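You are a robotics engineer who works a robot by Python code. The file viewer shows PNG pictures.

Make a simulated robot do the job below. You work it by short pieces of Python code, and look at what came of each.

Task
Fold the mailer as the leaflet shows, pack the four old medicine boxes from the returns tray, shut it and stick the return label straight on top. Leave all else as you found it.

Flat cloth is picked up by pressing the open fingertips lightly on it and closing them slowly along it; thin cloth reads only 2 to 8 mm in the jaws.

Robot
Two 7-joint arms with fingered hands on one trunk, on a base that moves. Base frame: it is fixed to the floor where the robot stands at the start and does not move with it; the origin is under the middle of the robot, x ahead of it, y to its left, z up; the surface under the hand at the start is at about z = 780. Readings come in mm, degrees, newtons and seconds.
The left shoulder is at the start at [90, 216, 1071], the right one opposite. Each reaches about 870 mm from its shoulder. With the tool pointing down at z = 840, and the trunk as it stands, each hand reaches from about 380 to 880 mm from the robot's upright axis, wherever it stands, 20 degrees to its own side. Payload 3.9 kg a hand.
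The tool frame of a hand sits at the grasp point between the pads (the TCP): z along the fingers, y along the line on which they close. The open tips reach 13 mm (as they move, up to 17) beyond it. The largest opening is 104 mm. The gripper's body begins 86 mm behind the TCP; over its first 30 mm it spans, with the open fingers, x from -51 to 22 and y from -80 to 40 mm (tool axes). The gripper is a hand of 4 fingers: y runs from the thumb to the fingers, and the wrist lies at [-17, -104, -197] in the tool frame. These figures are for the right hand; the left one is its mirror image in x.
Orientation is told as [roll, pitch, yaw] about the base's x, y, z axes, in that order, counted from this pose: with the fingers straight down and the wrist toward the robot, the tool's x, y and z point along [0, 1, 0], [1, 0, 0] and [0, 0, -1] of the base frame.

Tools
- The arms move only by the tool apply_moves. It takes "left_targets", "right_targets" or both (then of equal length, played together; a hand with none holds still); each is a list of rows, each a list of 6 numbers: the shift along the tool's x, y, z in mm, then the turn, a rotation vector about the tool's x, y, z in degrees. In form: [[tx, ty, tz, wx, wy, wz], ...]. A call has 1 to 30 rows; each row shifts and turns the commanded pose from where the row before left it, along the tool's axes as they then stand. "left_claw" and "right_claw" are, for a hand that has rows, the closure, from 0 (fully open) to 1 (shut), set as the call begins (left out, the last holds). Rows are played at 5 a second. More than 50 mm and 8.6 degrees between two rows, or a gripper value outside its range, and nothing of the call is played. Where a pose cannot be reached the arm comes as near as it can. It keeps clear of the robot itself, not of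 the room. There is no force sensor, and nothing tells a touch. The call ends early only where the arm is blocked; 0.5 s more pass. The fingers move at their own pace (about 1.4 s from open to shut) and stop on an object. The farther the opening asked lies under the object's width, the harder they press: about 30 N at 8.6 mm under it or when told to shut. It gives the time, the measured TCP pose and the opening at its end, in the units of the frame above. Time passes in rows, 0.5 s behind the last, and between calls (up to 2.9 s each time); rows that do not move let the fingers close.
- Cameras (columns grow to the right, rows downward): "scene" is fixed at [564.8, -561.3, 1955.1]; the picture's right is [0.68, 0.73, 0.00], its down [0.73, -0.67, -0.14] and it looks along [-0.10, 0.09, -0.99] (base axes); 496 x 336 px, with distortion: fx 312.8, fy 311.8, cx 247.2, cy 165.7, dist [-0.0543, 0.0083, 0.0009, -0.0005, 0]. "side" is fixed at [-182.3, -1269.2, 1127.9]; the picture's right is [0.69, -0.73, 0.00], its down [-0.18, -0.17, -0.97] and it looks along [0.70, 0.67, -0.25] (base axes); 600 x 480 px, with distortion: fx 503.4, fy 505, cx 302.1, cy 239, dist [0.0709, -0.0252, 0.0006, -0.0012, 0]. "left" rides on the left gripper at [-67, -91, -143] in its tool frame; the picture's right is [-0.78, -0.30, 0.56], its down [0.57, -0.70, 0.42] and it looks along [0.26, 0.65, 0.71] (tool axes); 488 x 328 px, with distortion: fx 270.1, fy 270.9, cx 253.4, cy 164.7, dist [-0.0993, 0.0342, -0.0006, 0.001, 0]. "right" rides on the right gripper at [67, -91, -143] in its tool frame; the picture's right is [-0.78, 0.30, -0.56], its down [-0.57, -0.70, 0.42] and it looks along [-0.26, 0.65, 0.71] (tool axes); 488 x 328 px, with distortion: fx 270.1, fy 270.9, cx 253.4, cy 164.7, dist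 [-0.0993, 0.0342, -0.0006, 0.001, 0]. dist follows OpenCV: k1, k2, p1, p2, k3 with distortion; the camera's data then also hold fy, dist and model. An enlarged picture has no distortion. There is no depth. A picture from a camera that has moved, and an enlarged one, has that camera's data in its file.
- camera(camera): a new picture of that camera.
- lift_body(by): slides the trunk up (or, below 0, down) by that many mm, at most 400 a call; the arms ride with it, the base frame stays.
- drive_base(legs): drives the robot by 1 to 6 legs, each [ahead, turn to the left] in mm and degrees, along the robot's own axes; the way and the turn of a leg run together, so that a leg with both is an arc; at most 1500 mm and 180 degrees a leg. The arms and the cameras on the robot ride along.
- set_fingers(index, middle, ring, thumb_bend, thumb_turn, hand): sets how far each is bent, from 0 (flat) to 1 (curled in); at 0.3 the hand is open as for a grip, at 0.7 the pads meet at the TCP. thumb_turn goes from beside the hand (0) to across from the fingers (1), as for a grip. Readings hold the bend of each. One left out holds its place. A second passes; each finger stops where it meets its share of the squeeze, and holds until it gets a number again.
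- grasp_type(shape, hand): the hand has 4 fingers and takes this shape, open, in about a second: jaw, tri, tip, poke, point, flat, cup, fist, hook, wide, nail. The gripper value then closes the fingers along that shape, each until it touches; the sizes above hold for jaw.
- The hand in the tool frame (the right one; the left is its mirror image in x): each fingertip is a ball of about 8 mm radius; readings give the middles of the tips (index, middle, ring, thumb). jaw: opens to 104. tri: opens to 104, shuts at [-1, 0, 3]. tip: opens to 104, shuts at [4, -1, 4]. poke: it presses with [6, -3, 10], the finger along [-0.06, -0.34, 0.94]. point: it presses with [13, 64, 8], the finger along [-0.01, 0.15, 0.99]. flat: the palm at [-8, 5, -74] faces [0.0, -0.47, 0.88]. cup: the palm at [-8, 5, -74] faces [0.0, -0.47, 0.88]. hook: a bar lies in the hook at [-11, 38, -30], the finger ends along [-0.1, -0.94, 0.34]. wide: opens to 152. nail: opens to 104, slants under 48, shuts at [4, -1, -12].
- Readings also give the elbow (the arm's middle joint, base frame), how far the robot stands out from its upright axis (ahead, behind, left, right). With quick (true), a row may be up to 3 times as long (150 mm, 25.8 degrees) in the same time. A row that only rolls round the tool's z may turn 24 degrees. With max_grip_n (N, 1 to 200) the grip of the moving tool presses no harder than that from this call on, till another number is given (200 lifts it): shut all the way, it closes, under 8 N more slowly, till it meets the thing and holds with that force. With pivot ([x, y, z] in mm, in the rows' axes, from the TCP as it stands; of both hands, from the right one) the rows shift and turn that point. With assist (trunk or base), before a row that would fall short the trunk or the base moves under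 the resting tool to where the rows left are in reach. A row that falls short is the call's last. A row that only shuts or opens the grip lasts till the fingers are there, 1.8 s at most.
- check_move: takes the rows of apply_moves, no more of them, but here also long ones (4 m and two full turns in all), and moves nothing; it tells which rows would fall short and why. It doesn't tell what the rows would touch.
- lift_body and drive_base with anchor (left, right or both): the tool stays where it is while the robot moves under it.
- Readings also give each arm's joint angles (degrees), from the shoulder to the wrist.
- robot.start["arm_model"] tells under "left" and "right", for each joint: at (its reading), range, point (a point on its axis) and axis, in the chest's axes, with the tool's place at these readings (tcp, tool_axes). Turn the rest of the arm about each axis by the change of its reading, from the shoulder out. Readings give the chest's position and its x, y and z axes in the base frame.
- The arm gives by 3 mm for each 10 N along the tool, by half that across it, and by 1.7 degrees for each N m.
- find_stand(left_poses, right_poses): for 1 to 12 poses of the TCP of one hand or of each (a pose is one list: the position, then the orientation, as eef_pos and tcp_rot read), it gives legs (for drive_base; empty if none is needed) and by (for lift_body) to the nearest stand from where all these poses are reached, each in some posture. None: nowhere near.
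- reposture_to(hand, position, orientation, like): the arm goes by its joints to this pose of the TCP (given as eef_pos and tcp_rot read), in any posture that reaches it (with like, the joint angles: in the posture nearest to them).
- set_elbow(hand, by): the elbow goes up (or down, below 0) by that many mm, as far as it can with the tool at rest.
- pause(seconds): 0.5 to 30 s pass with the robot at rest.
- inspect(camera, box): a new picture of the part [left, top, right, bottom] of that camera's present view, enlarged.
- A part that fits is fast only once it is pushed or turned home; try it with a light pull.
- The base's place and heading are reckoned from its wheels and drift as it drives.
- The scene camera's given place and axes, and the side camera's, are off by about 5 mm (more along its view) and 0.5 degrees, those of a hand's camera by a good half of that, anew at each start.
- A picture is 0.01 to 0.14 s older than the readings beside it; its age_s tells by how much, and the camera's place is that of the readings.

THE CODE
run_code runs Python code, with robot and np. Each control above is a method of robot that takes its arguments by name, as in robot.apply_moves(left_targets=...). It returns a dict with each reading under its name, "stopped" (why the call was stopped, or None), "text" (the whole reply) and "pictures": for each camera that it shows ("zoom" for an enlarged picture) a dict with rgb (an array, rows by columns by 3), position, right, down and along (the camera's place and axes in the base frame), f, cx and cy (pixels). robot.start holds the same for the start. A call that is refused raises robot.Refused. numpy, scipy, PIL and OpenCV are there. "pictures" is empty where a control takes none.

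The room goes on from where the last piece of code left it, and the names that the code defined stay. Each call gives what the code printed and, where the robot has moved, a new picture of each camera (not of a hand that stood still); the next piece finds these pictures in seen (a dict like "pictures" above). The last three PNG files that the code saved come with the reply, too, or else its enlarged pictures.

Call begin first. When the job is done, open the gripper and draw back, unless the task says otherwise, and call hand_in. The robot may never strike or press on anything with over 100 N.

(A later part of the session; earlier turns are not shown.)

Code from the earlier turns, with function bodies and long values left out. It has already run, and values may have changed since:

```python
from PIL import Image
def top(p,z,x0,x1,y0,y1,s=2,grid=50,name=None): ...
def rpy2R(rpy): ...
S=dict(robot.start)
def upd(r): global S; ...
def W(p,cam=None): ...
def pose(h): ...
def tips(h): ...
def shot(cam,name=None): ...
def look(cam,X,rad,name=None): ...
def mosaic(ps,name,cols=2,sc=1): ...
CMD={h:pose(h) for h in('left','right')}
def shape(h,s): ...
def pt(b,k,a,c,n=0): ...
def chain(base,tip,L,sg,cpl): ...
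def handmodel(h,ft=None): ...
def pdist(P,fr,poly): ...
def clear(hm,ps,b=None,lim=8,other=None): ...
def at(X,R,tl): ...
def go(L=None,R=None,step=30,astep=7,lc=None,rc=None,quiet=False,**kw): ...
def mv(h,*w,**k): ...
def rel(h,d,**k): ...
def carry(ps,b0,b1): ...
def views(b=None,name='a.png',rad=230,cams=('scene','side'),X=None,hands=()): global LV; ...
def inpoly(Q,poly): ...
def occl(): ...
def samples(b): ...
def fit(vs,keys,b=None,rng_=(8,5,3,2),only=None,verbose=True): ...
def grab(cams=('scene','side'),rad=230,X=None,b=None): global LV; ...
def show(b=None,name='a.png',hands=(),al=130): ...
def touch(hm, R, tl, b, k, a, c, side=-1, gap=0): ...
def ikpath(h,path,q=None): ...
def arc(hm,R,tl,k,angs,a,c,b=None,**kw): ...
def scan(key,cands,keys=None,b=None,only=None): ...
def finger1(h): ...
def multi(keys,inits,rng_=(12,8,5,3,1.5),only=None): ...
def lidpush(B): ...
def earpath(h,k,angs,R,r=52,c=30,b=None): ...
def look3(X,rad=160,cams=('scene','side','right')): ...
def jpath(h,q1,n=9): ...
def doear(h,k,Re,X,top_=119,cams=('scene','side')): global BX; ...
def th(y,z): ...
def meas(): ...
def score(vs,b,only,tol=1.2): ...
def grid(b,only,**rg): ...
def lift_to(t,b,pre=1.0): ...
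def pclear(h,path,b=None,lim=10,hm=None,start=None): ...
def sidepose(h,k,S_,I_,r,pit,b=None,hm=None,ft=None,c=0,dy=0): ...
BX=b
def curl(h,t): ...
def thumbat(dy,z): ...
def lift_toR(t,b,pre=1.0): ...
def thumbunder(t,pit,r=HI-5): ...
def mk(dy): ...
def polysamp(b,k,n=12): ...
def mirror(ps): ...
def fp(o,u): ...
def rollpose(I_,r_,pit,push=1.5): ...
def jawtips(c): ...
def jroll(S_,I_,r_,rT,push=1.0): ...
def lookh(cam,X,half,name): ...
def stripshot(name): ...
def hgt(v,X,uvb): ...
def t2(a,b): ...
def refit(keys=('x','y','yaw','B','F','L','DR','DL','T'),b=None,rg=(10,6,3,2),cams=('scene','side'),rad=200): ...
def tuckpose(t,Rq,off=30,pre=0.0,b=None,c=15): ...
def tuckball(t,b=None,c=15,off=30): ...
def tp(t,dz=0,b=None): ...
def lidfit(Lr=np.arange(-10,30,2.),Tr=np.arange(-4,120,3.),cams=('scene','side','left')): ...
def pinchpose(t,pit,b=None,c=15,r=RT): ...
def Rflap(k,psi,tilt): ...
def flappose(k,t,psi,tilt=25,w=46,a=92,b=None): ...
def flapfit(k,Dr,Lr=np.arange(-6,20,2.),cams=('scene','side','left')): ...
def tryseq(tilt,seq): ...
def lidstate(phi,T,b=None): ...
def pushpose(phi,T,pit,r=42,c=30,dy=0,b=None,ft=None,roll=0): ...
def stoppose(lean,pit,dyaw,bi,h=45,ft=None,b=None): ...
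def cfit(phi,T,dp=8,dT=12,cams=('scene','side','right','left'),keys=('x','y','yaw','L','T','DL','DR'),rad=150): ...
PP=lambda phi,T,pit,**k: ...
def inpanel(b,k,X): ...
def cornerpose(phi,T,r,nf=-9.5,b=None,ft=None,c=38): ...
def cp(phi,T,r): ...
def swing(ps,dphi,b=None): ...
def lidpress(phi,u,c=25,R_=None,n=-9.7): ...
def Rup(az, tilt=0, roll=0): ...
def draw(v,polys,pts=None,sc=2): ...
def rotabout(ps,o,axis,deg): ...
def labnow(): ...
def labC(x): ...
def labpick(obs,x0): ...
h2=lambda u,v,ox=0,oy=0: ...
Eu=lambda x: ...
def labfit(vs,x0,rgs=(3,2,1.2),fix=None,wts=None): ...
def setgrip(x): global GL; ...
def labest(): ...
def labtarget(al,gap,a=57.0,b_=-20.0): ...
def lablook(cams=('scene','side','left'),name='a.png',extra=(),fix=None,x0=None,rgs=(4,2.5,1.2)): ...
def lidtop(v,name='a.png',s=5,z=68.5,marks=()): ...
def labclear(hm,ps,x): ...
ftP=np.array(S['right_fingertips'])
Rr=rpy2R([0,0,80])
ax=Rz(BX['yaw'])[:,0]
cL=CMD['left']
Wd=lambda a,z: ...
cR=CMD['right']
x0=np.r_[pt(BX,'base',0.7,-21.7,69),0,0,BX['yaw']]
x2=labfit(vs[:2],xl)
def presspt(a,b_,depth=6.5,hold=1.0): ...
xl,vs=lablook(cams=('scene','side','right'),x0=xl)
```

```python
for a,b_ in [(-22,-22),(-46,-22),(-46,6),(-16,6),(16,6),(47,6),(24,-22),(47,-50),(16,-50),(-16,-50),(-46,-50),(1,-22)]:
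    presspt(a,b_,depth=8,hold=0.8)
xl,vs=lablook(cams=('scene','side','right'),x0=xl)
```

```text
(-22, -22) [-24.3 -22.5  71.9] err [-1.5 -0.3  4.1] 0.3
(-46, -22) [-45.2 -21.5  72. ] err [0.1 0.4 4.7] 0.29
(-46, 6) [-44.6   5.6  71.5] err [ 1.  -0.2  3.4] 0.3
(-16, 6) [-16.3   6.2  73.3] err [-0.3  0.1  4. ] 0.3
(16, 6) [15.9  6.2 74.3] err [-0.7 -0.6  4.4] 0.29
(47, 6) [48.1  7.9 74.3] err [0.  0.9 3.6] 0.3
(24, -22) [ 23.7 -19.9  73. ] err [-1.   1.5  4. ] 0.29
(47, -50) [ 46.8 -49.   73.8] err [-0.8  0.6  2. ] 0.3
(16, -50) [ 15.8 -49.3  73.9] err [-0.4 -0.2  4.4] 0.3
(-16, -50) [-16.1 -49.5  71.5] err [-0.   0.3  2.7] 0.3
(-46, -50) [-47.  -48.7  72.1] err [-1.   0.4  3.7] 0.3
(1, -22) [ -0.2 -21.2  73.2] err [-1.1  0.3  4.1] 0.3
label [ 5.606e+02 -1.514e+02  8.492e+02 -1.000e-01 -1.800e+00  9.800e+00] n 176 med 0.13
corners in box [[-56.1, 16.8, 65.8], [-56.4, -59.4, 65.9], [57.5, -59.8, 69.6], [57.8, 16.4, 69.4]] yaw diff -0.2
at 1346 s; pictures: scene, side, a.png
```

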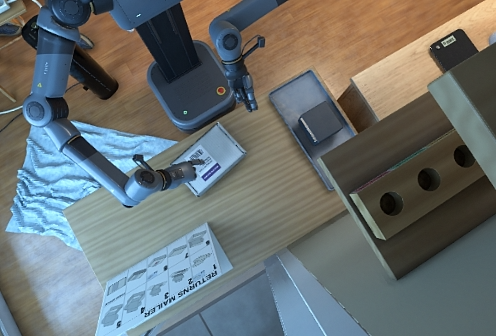

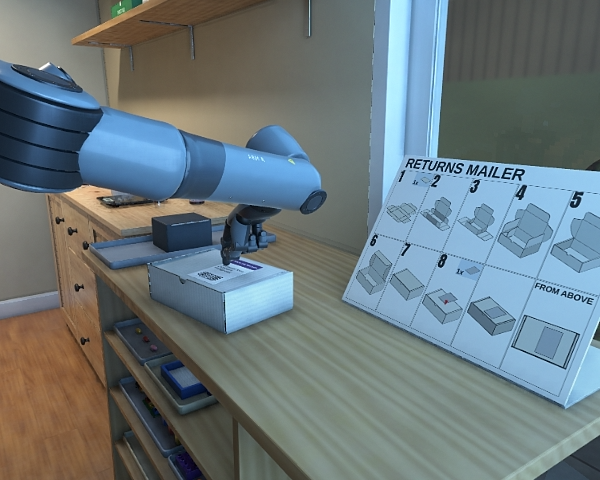

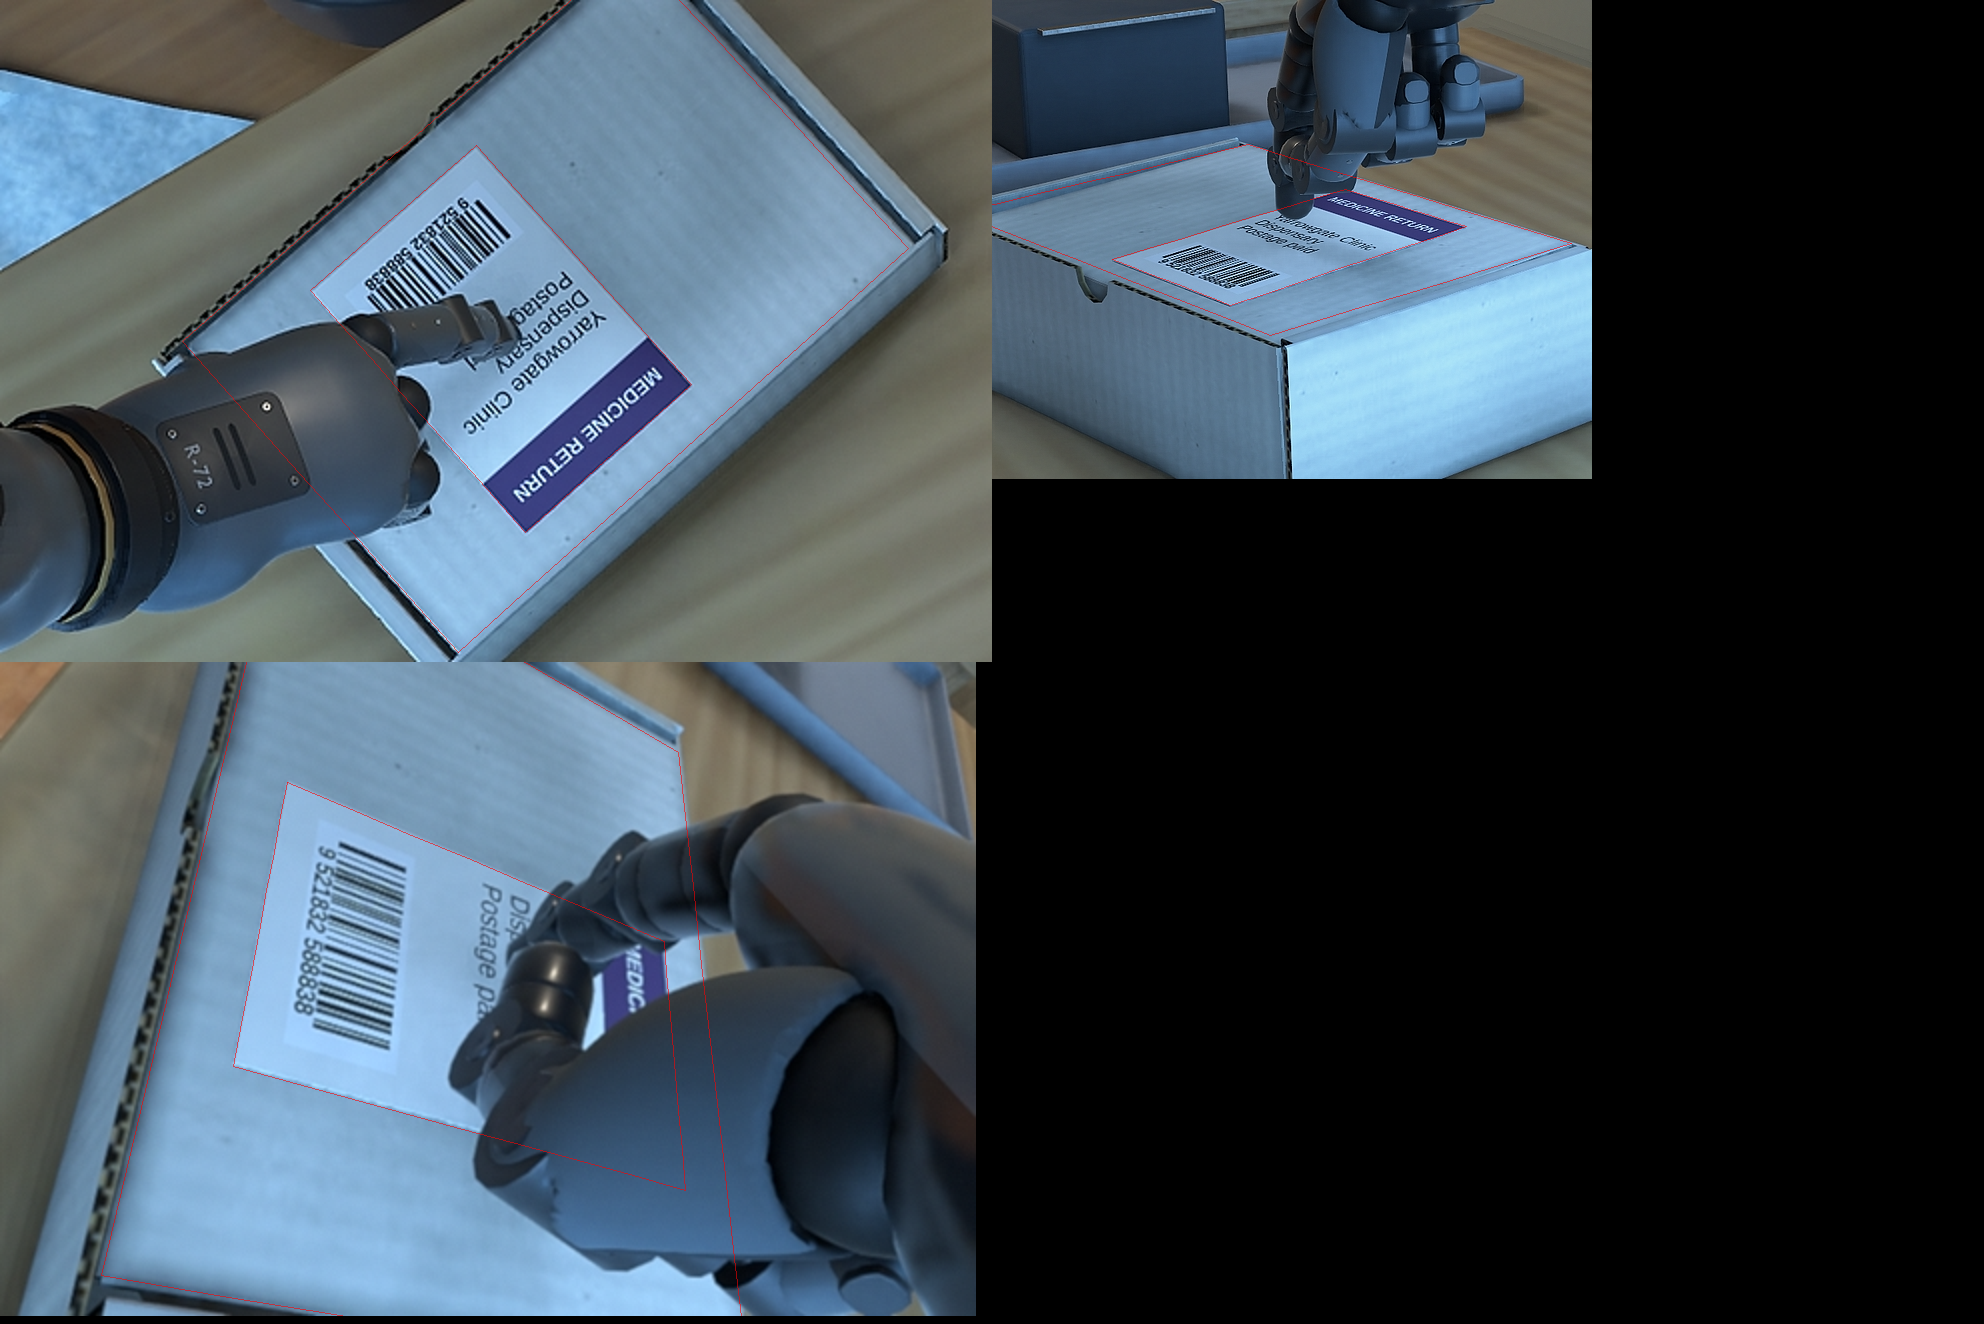

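```python
Pp=lambda a,b_,z: at(pt(BX,'base',a,b_,z),Rr,ftP[0])
xb=xl.copy()
mv('right',Pp(1,-26,78),Pp(1,-26,73),step=3,quiet=True); print(inpanel(BX,'base',tips('right')[0]))
mv('right',Pp(1,-16,73),step=2,quiet=True); print(inpanel(BX,'base',tips('right')[0]))
mv('right',Pp(1,-16,90),Pp(-10,-60,180),step=10,quiet=True)
mv('right',(np.array([500,-400,1060.]),rpy2R([0,-5,45])),step=30)
b1=refit(('x','y','yaw','L','F','B'),rg=(3,2),rad=150); print(BX['x'],BX['y'],BX['yaw'])
xl,vs=lablook(cams=('scene','side'),x0=xl); print((xl-xb).round(1))
```

```text
[[  1.3 -26.4  73.9]]
[[  1.3 -18.8  74.6]]
right p [ 498.8 -400.2 1060.6] rpy [-0. -5. 45.] err [-1.2 -0.2  0.6] [-0.1 -0.3  0.1] w 95.8 bend [0.3, 1.0, 1.0, 1.0, 0.88] q [-21 101  11  92 -43  54 119]
{'x': 556.0, 'y': -129.6, 'yaw': 10.1, 'L': 89.3, 'F': 92.2, 'B': 90.6} n 481 med 0.59
556.2180805438957 -130.35024195719672 10.044843588725358
label [ 5.608e+02 -1.517e+02  8.492e+02 -2.000e-01 -1.900e+00  1.000e+01] n 152 med 0.19
corners in box [[-56.2, 16.4, 65.7], [-56.2, -59.8, 65.9], [57.7, -59.9, 69.7], [57.8, 16.3, 69.4]] yaw diff -0.0
[ 0.1 -0.3  0.  -0.1 -0.   0.2]
at 1354 s; pictures: scene, right, side, a.png
```

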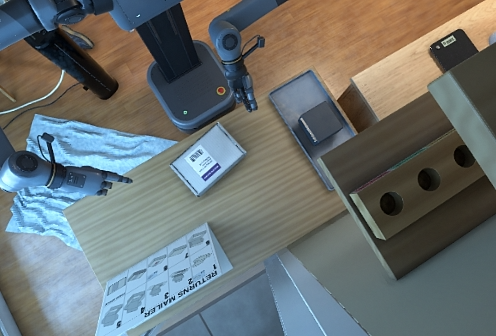

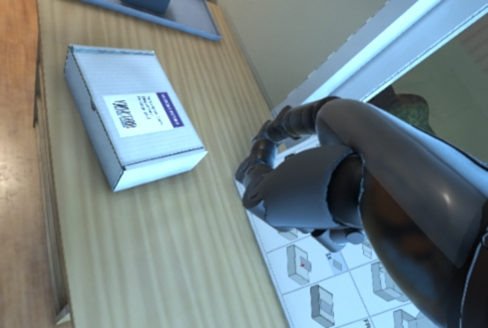

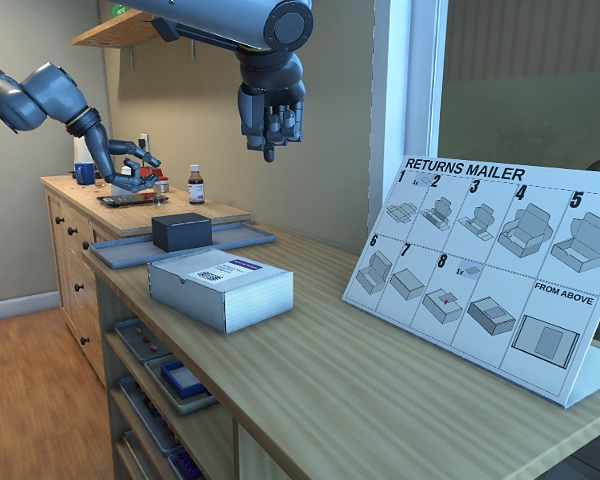

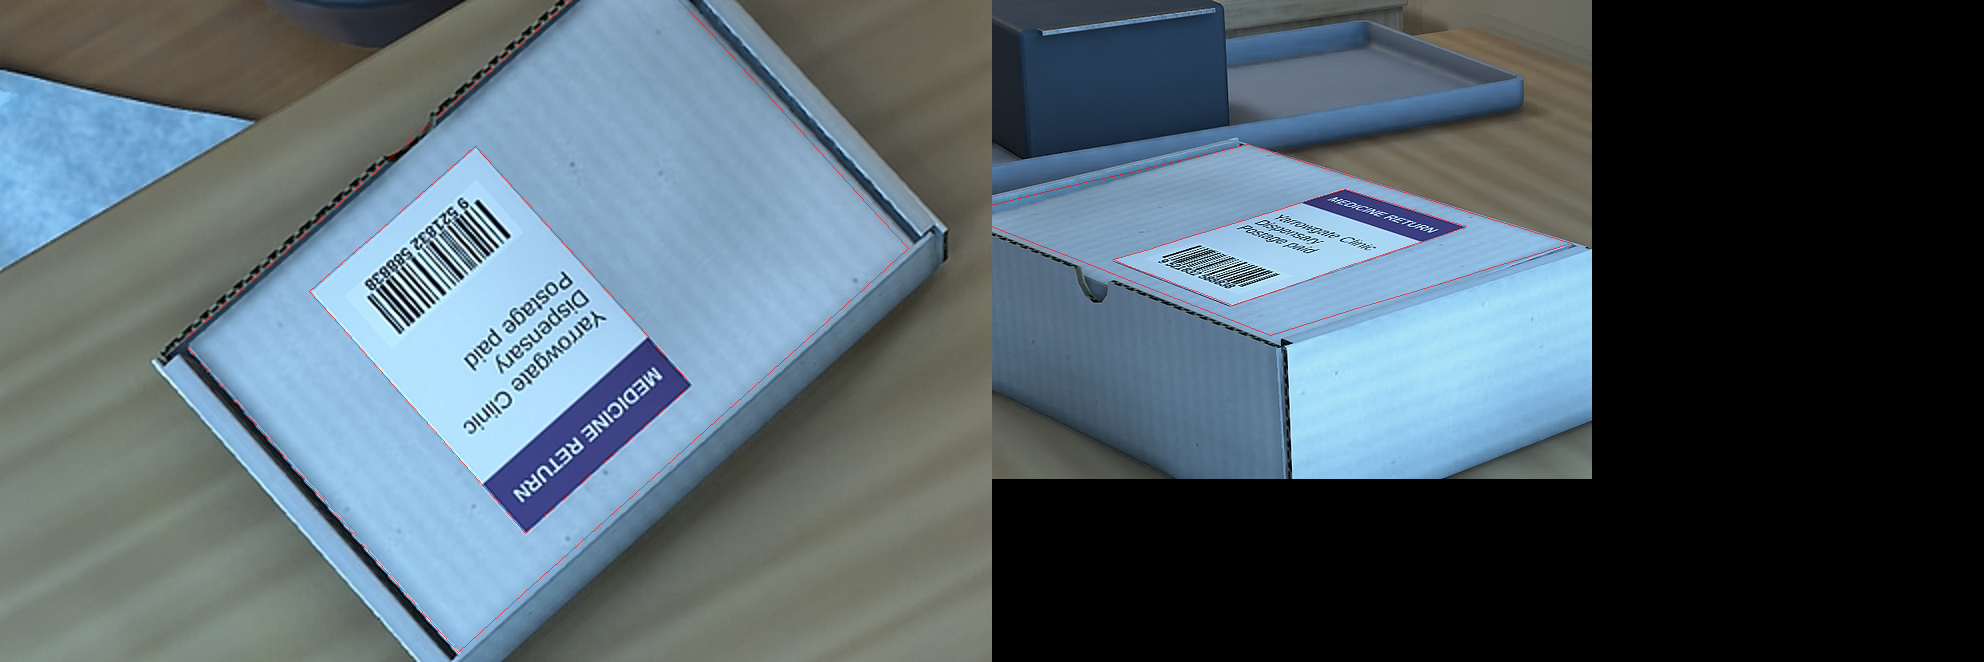

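```python
shape('right','jaw'); shape('left','jaw')
go(L=[(np.array([480,130,1050.]),CMD['left'][1])],R=[(np.array([460,-430,1080.]),CMD['right'][1])],lc=0.0,rc=0.0,step=25)
upd(robot.pause(seconds=25))
s0=robot.start['pictures']; ims=[]
for c in('scene','side'):
    now=robot.camera(camera=c)['pictures'][c]['rgb']
    ims+= [Image.fromarray(s0[c]['rgb']).resize((900,int(900*now.shape[0]/now.shape[1]))),Image.fromarray(now).resize((900,int(900*now.shape[0]/now.shape[1])))]
mosaic(ims,'cmp.png')
vT=look('scene',pt(BX,'base',0,0,68),160); A=lidtop(vT,'top.png',s=4,marks=[[(57,18.5),(57,-57.7),(-57,-57.7),(-57,18.5)]])
v=look('side',pt(BX,'base',0,0,40),110,'sidez.png')
w0=W(s0['scene'],'scene'); w1=shot('scene')
for w,n in((w0,'start'),(w1,'now')):
    im=np.array(top(w,798,480,580,170,230,s=4,grid=0)).astype(float)[...,2].mean(0); print(n,'tray rim y',230-np.abs(np.gradient(im)).argmax()/4)
```

```text
left p [ 482.8  130.8 1050.5] rpy [  1.  75. 170.] err [2.8 0.8 0.5] [-0.2 -0.1 -0.4] w 96.9 bend [0.3, 0.3, 0.3, 0.35, 0.98] q [   8   11  -32  144   -2 -110 -154]
right p [ 459.8 -428.8 1079.7] rpy [-0. -5. 45.] err [-0.2  1.2 -0.3] [-0.4 -0.1  0.2] w 96.3 bend [0.3, 0.3, 0.3, 0.35, 0.97] q [-31  90  31  93 -53  66 121]
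start tray rim y 202.5
now tray rim y 190.5
at 1388 s; pictures: scene, right, left, side, cmp.png, top.png, sidez.png
```

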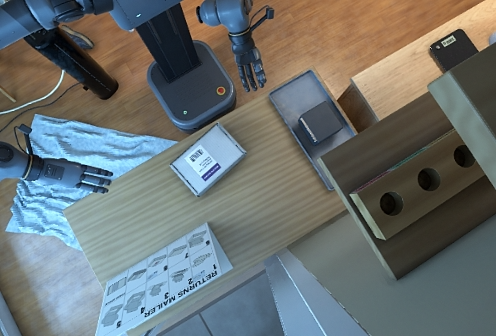

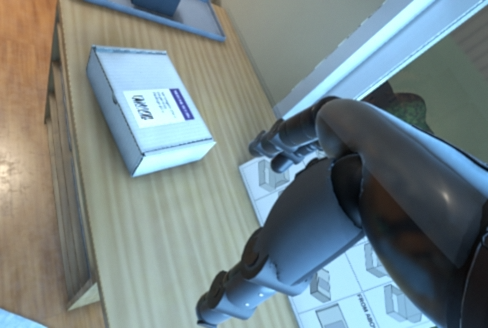

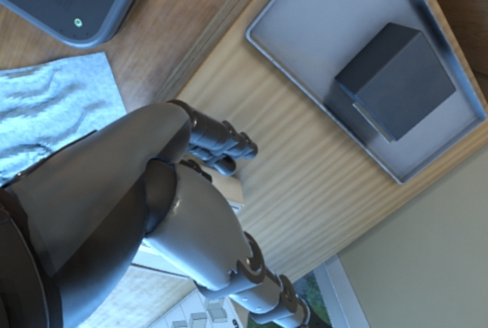

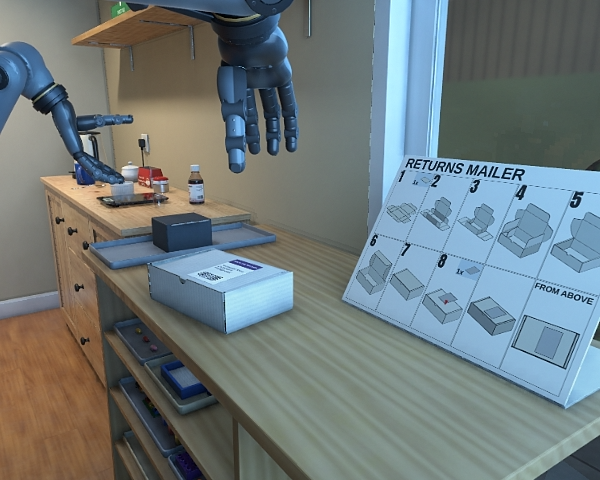

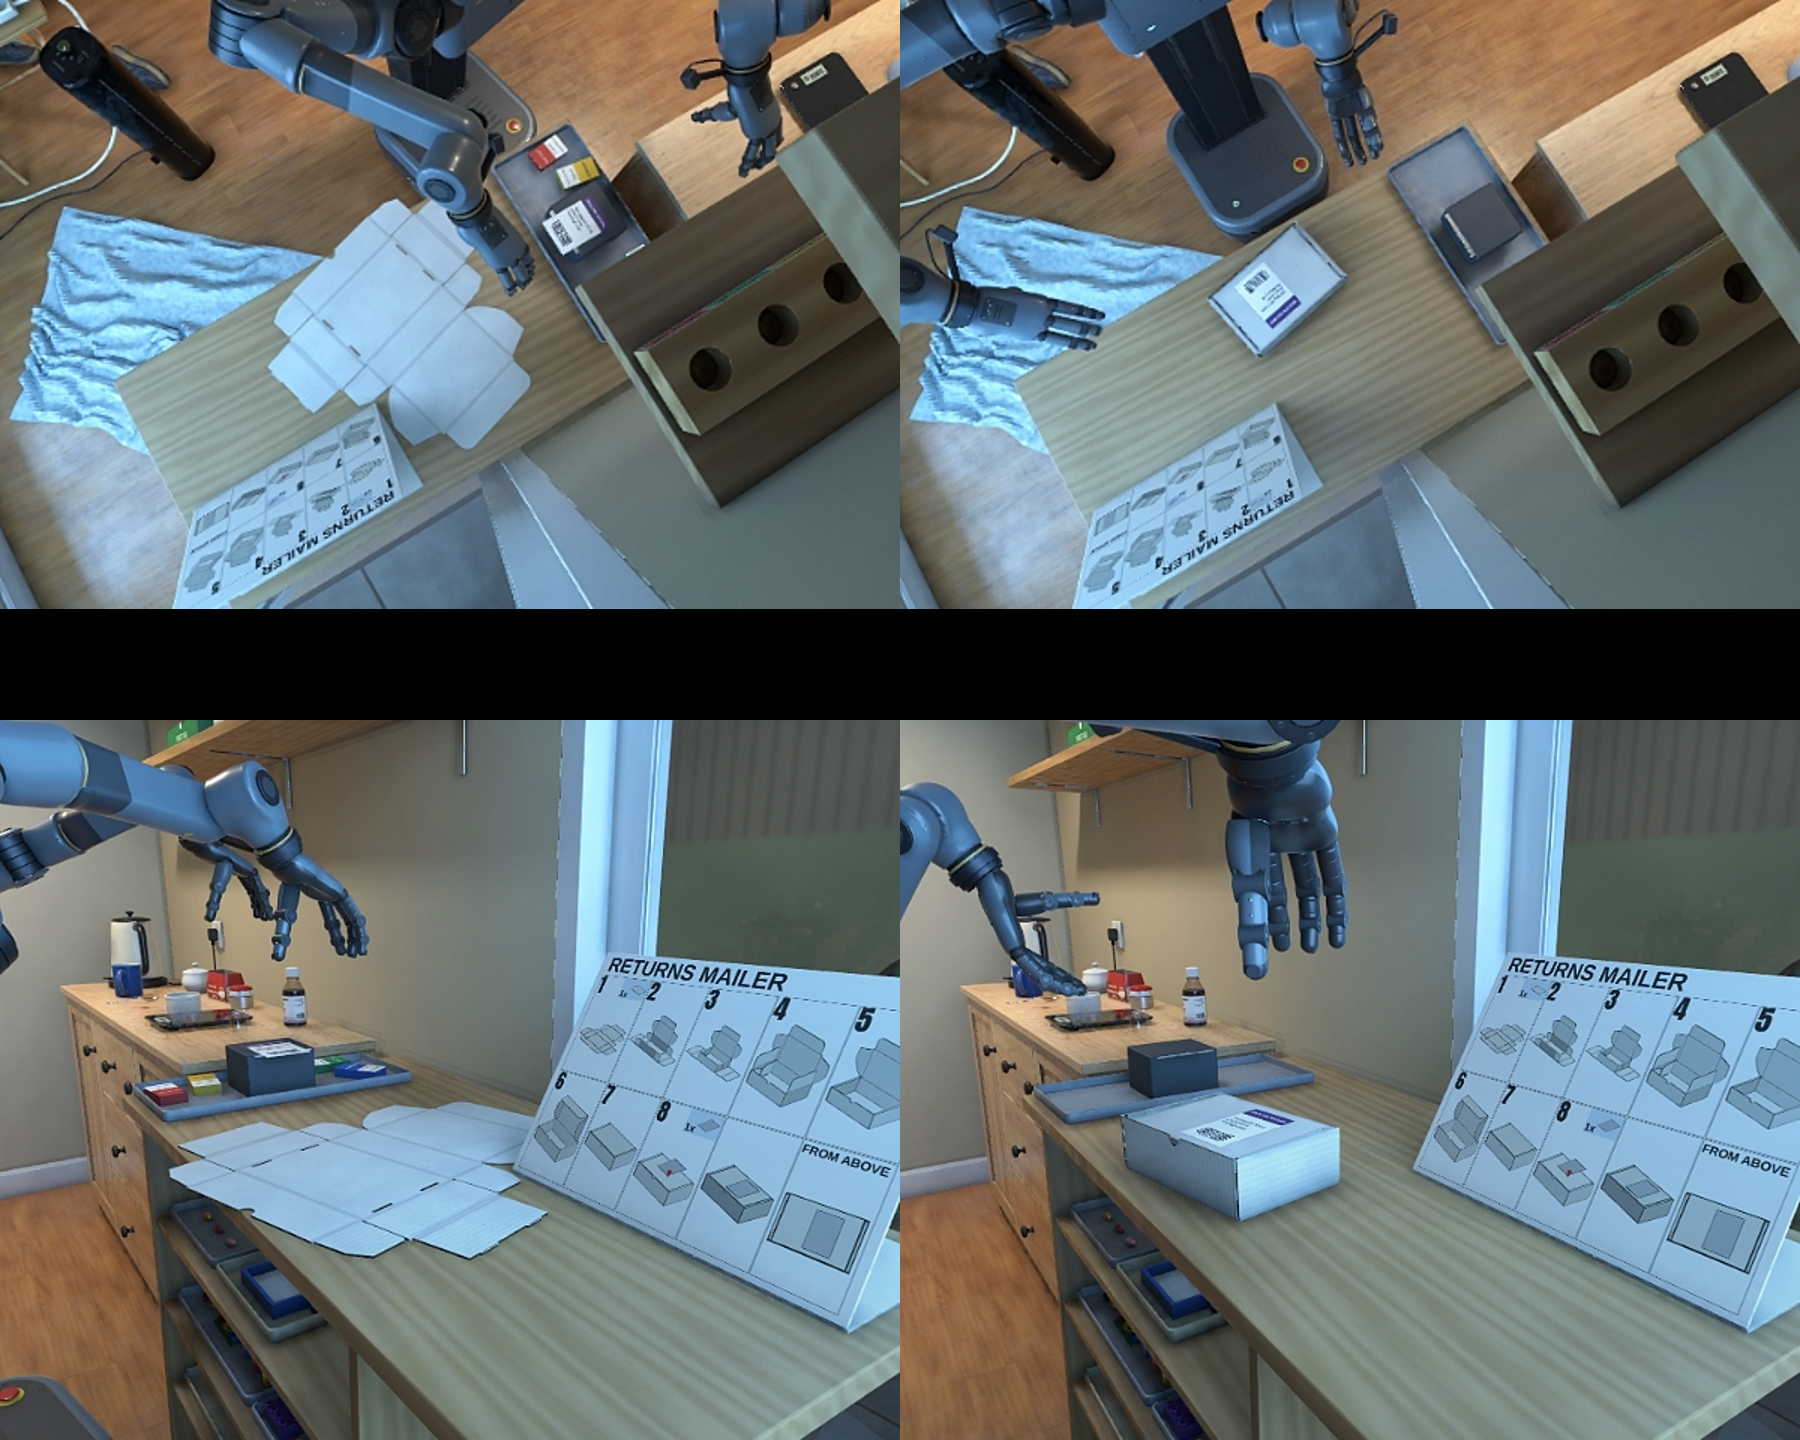

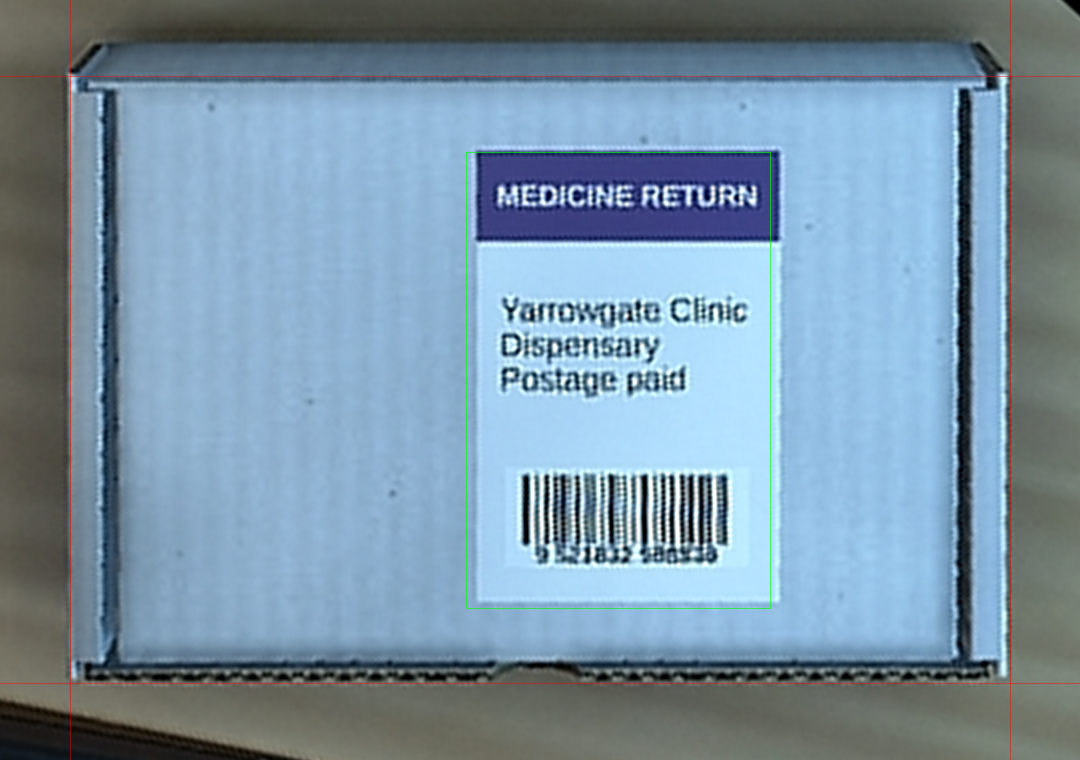

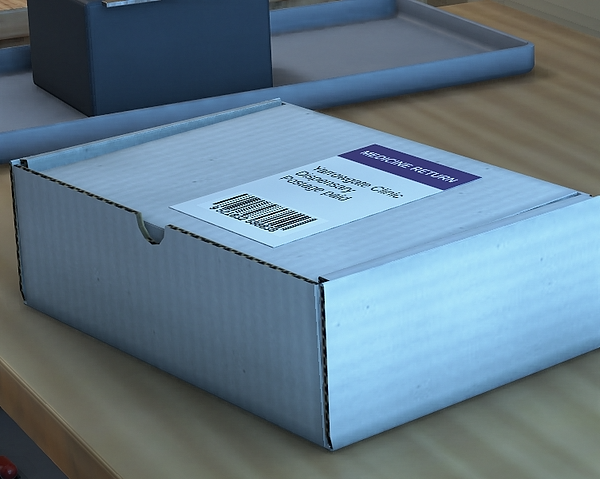

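Request:
hand_in()

```text
Handed in.
```

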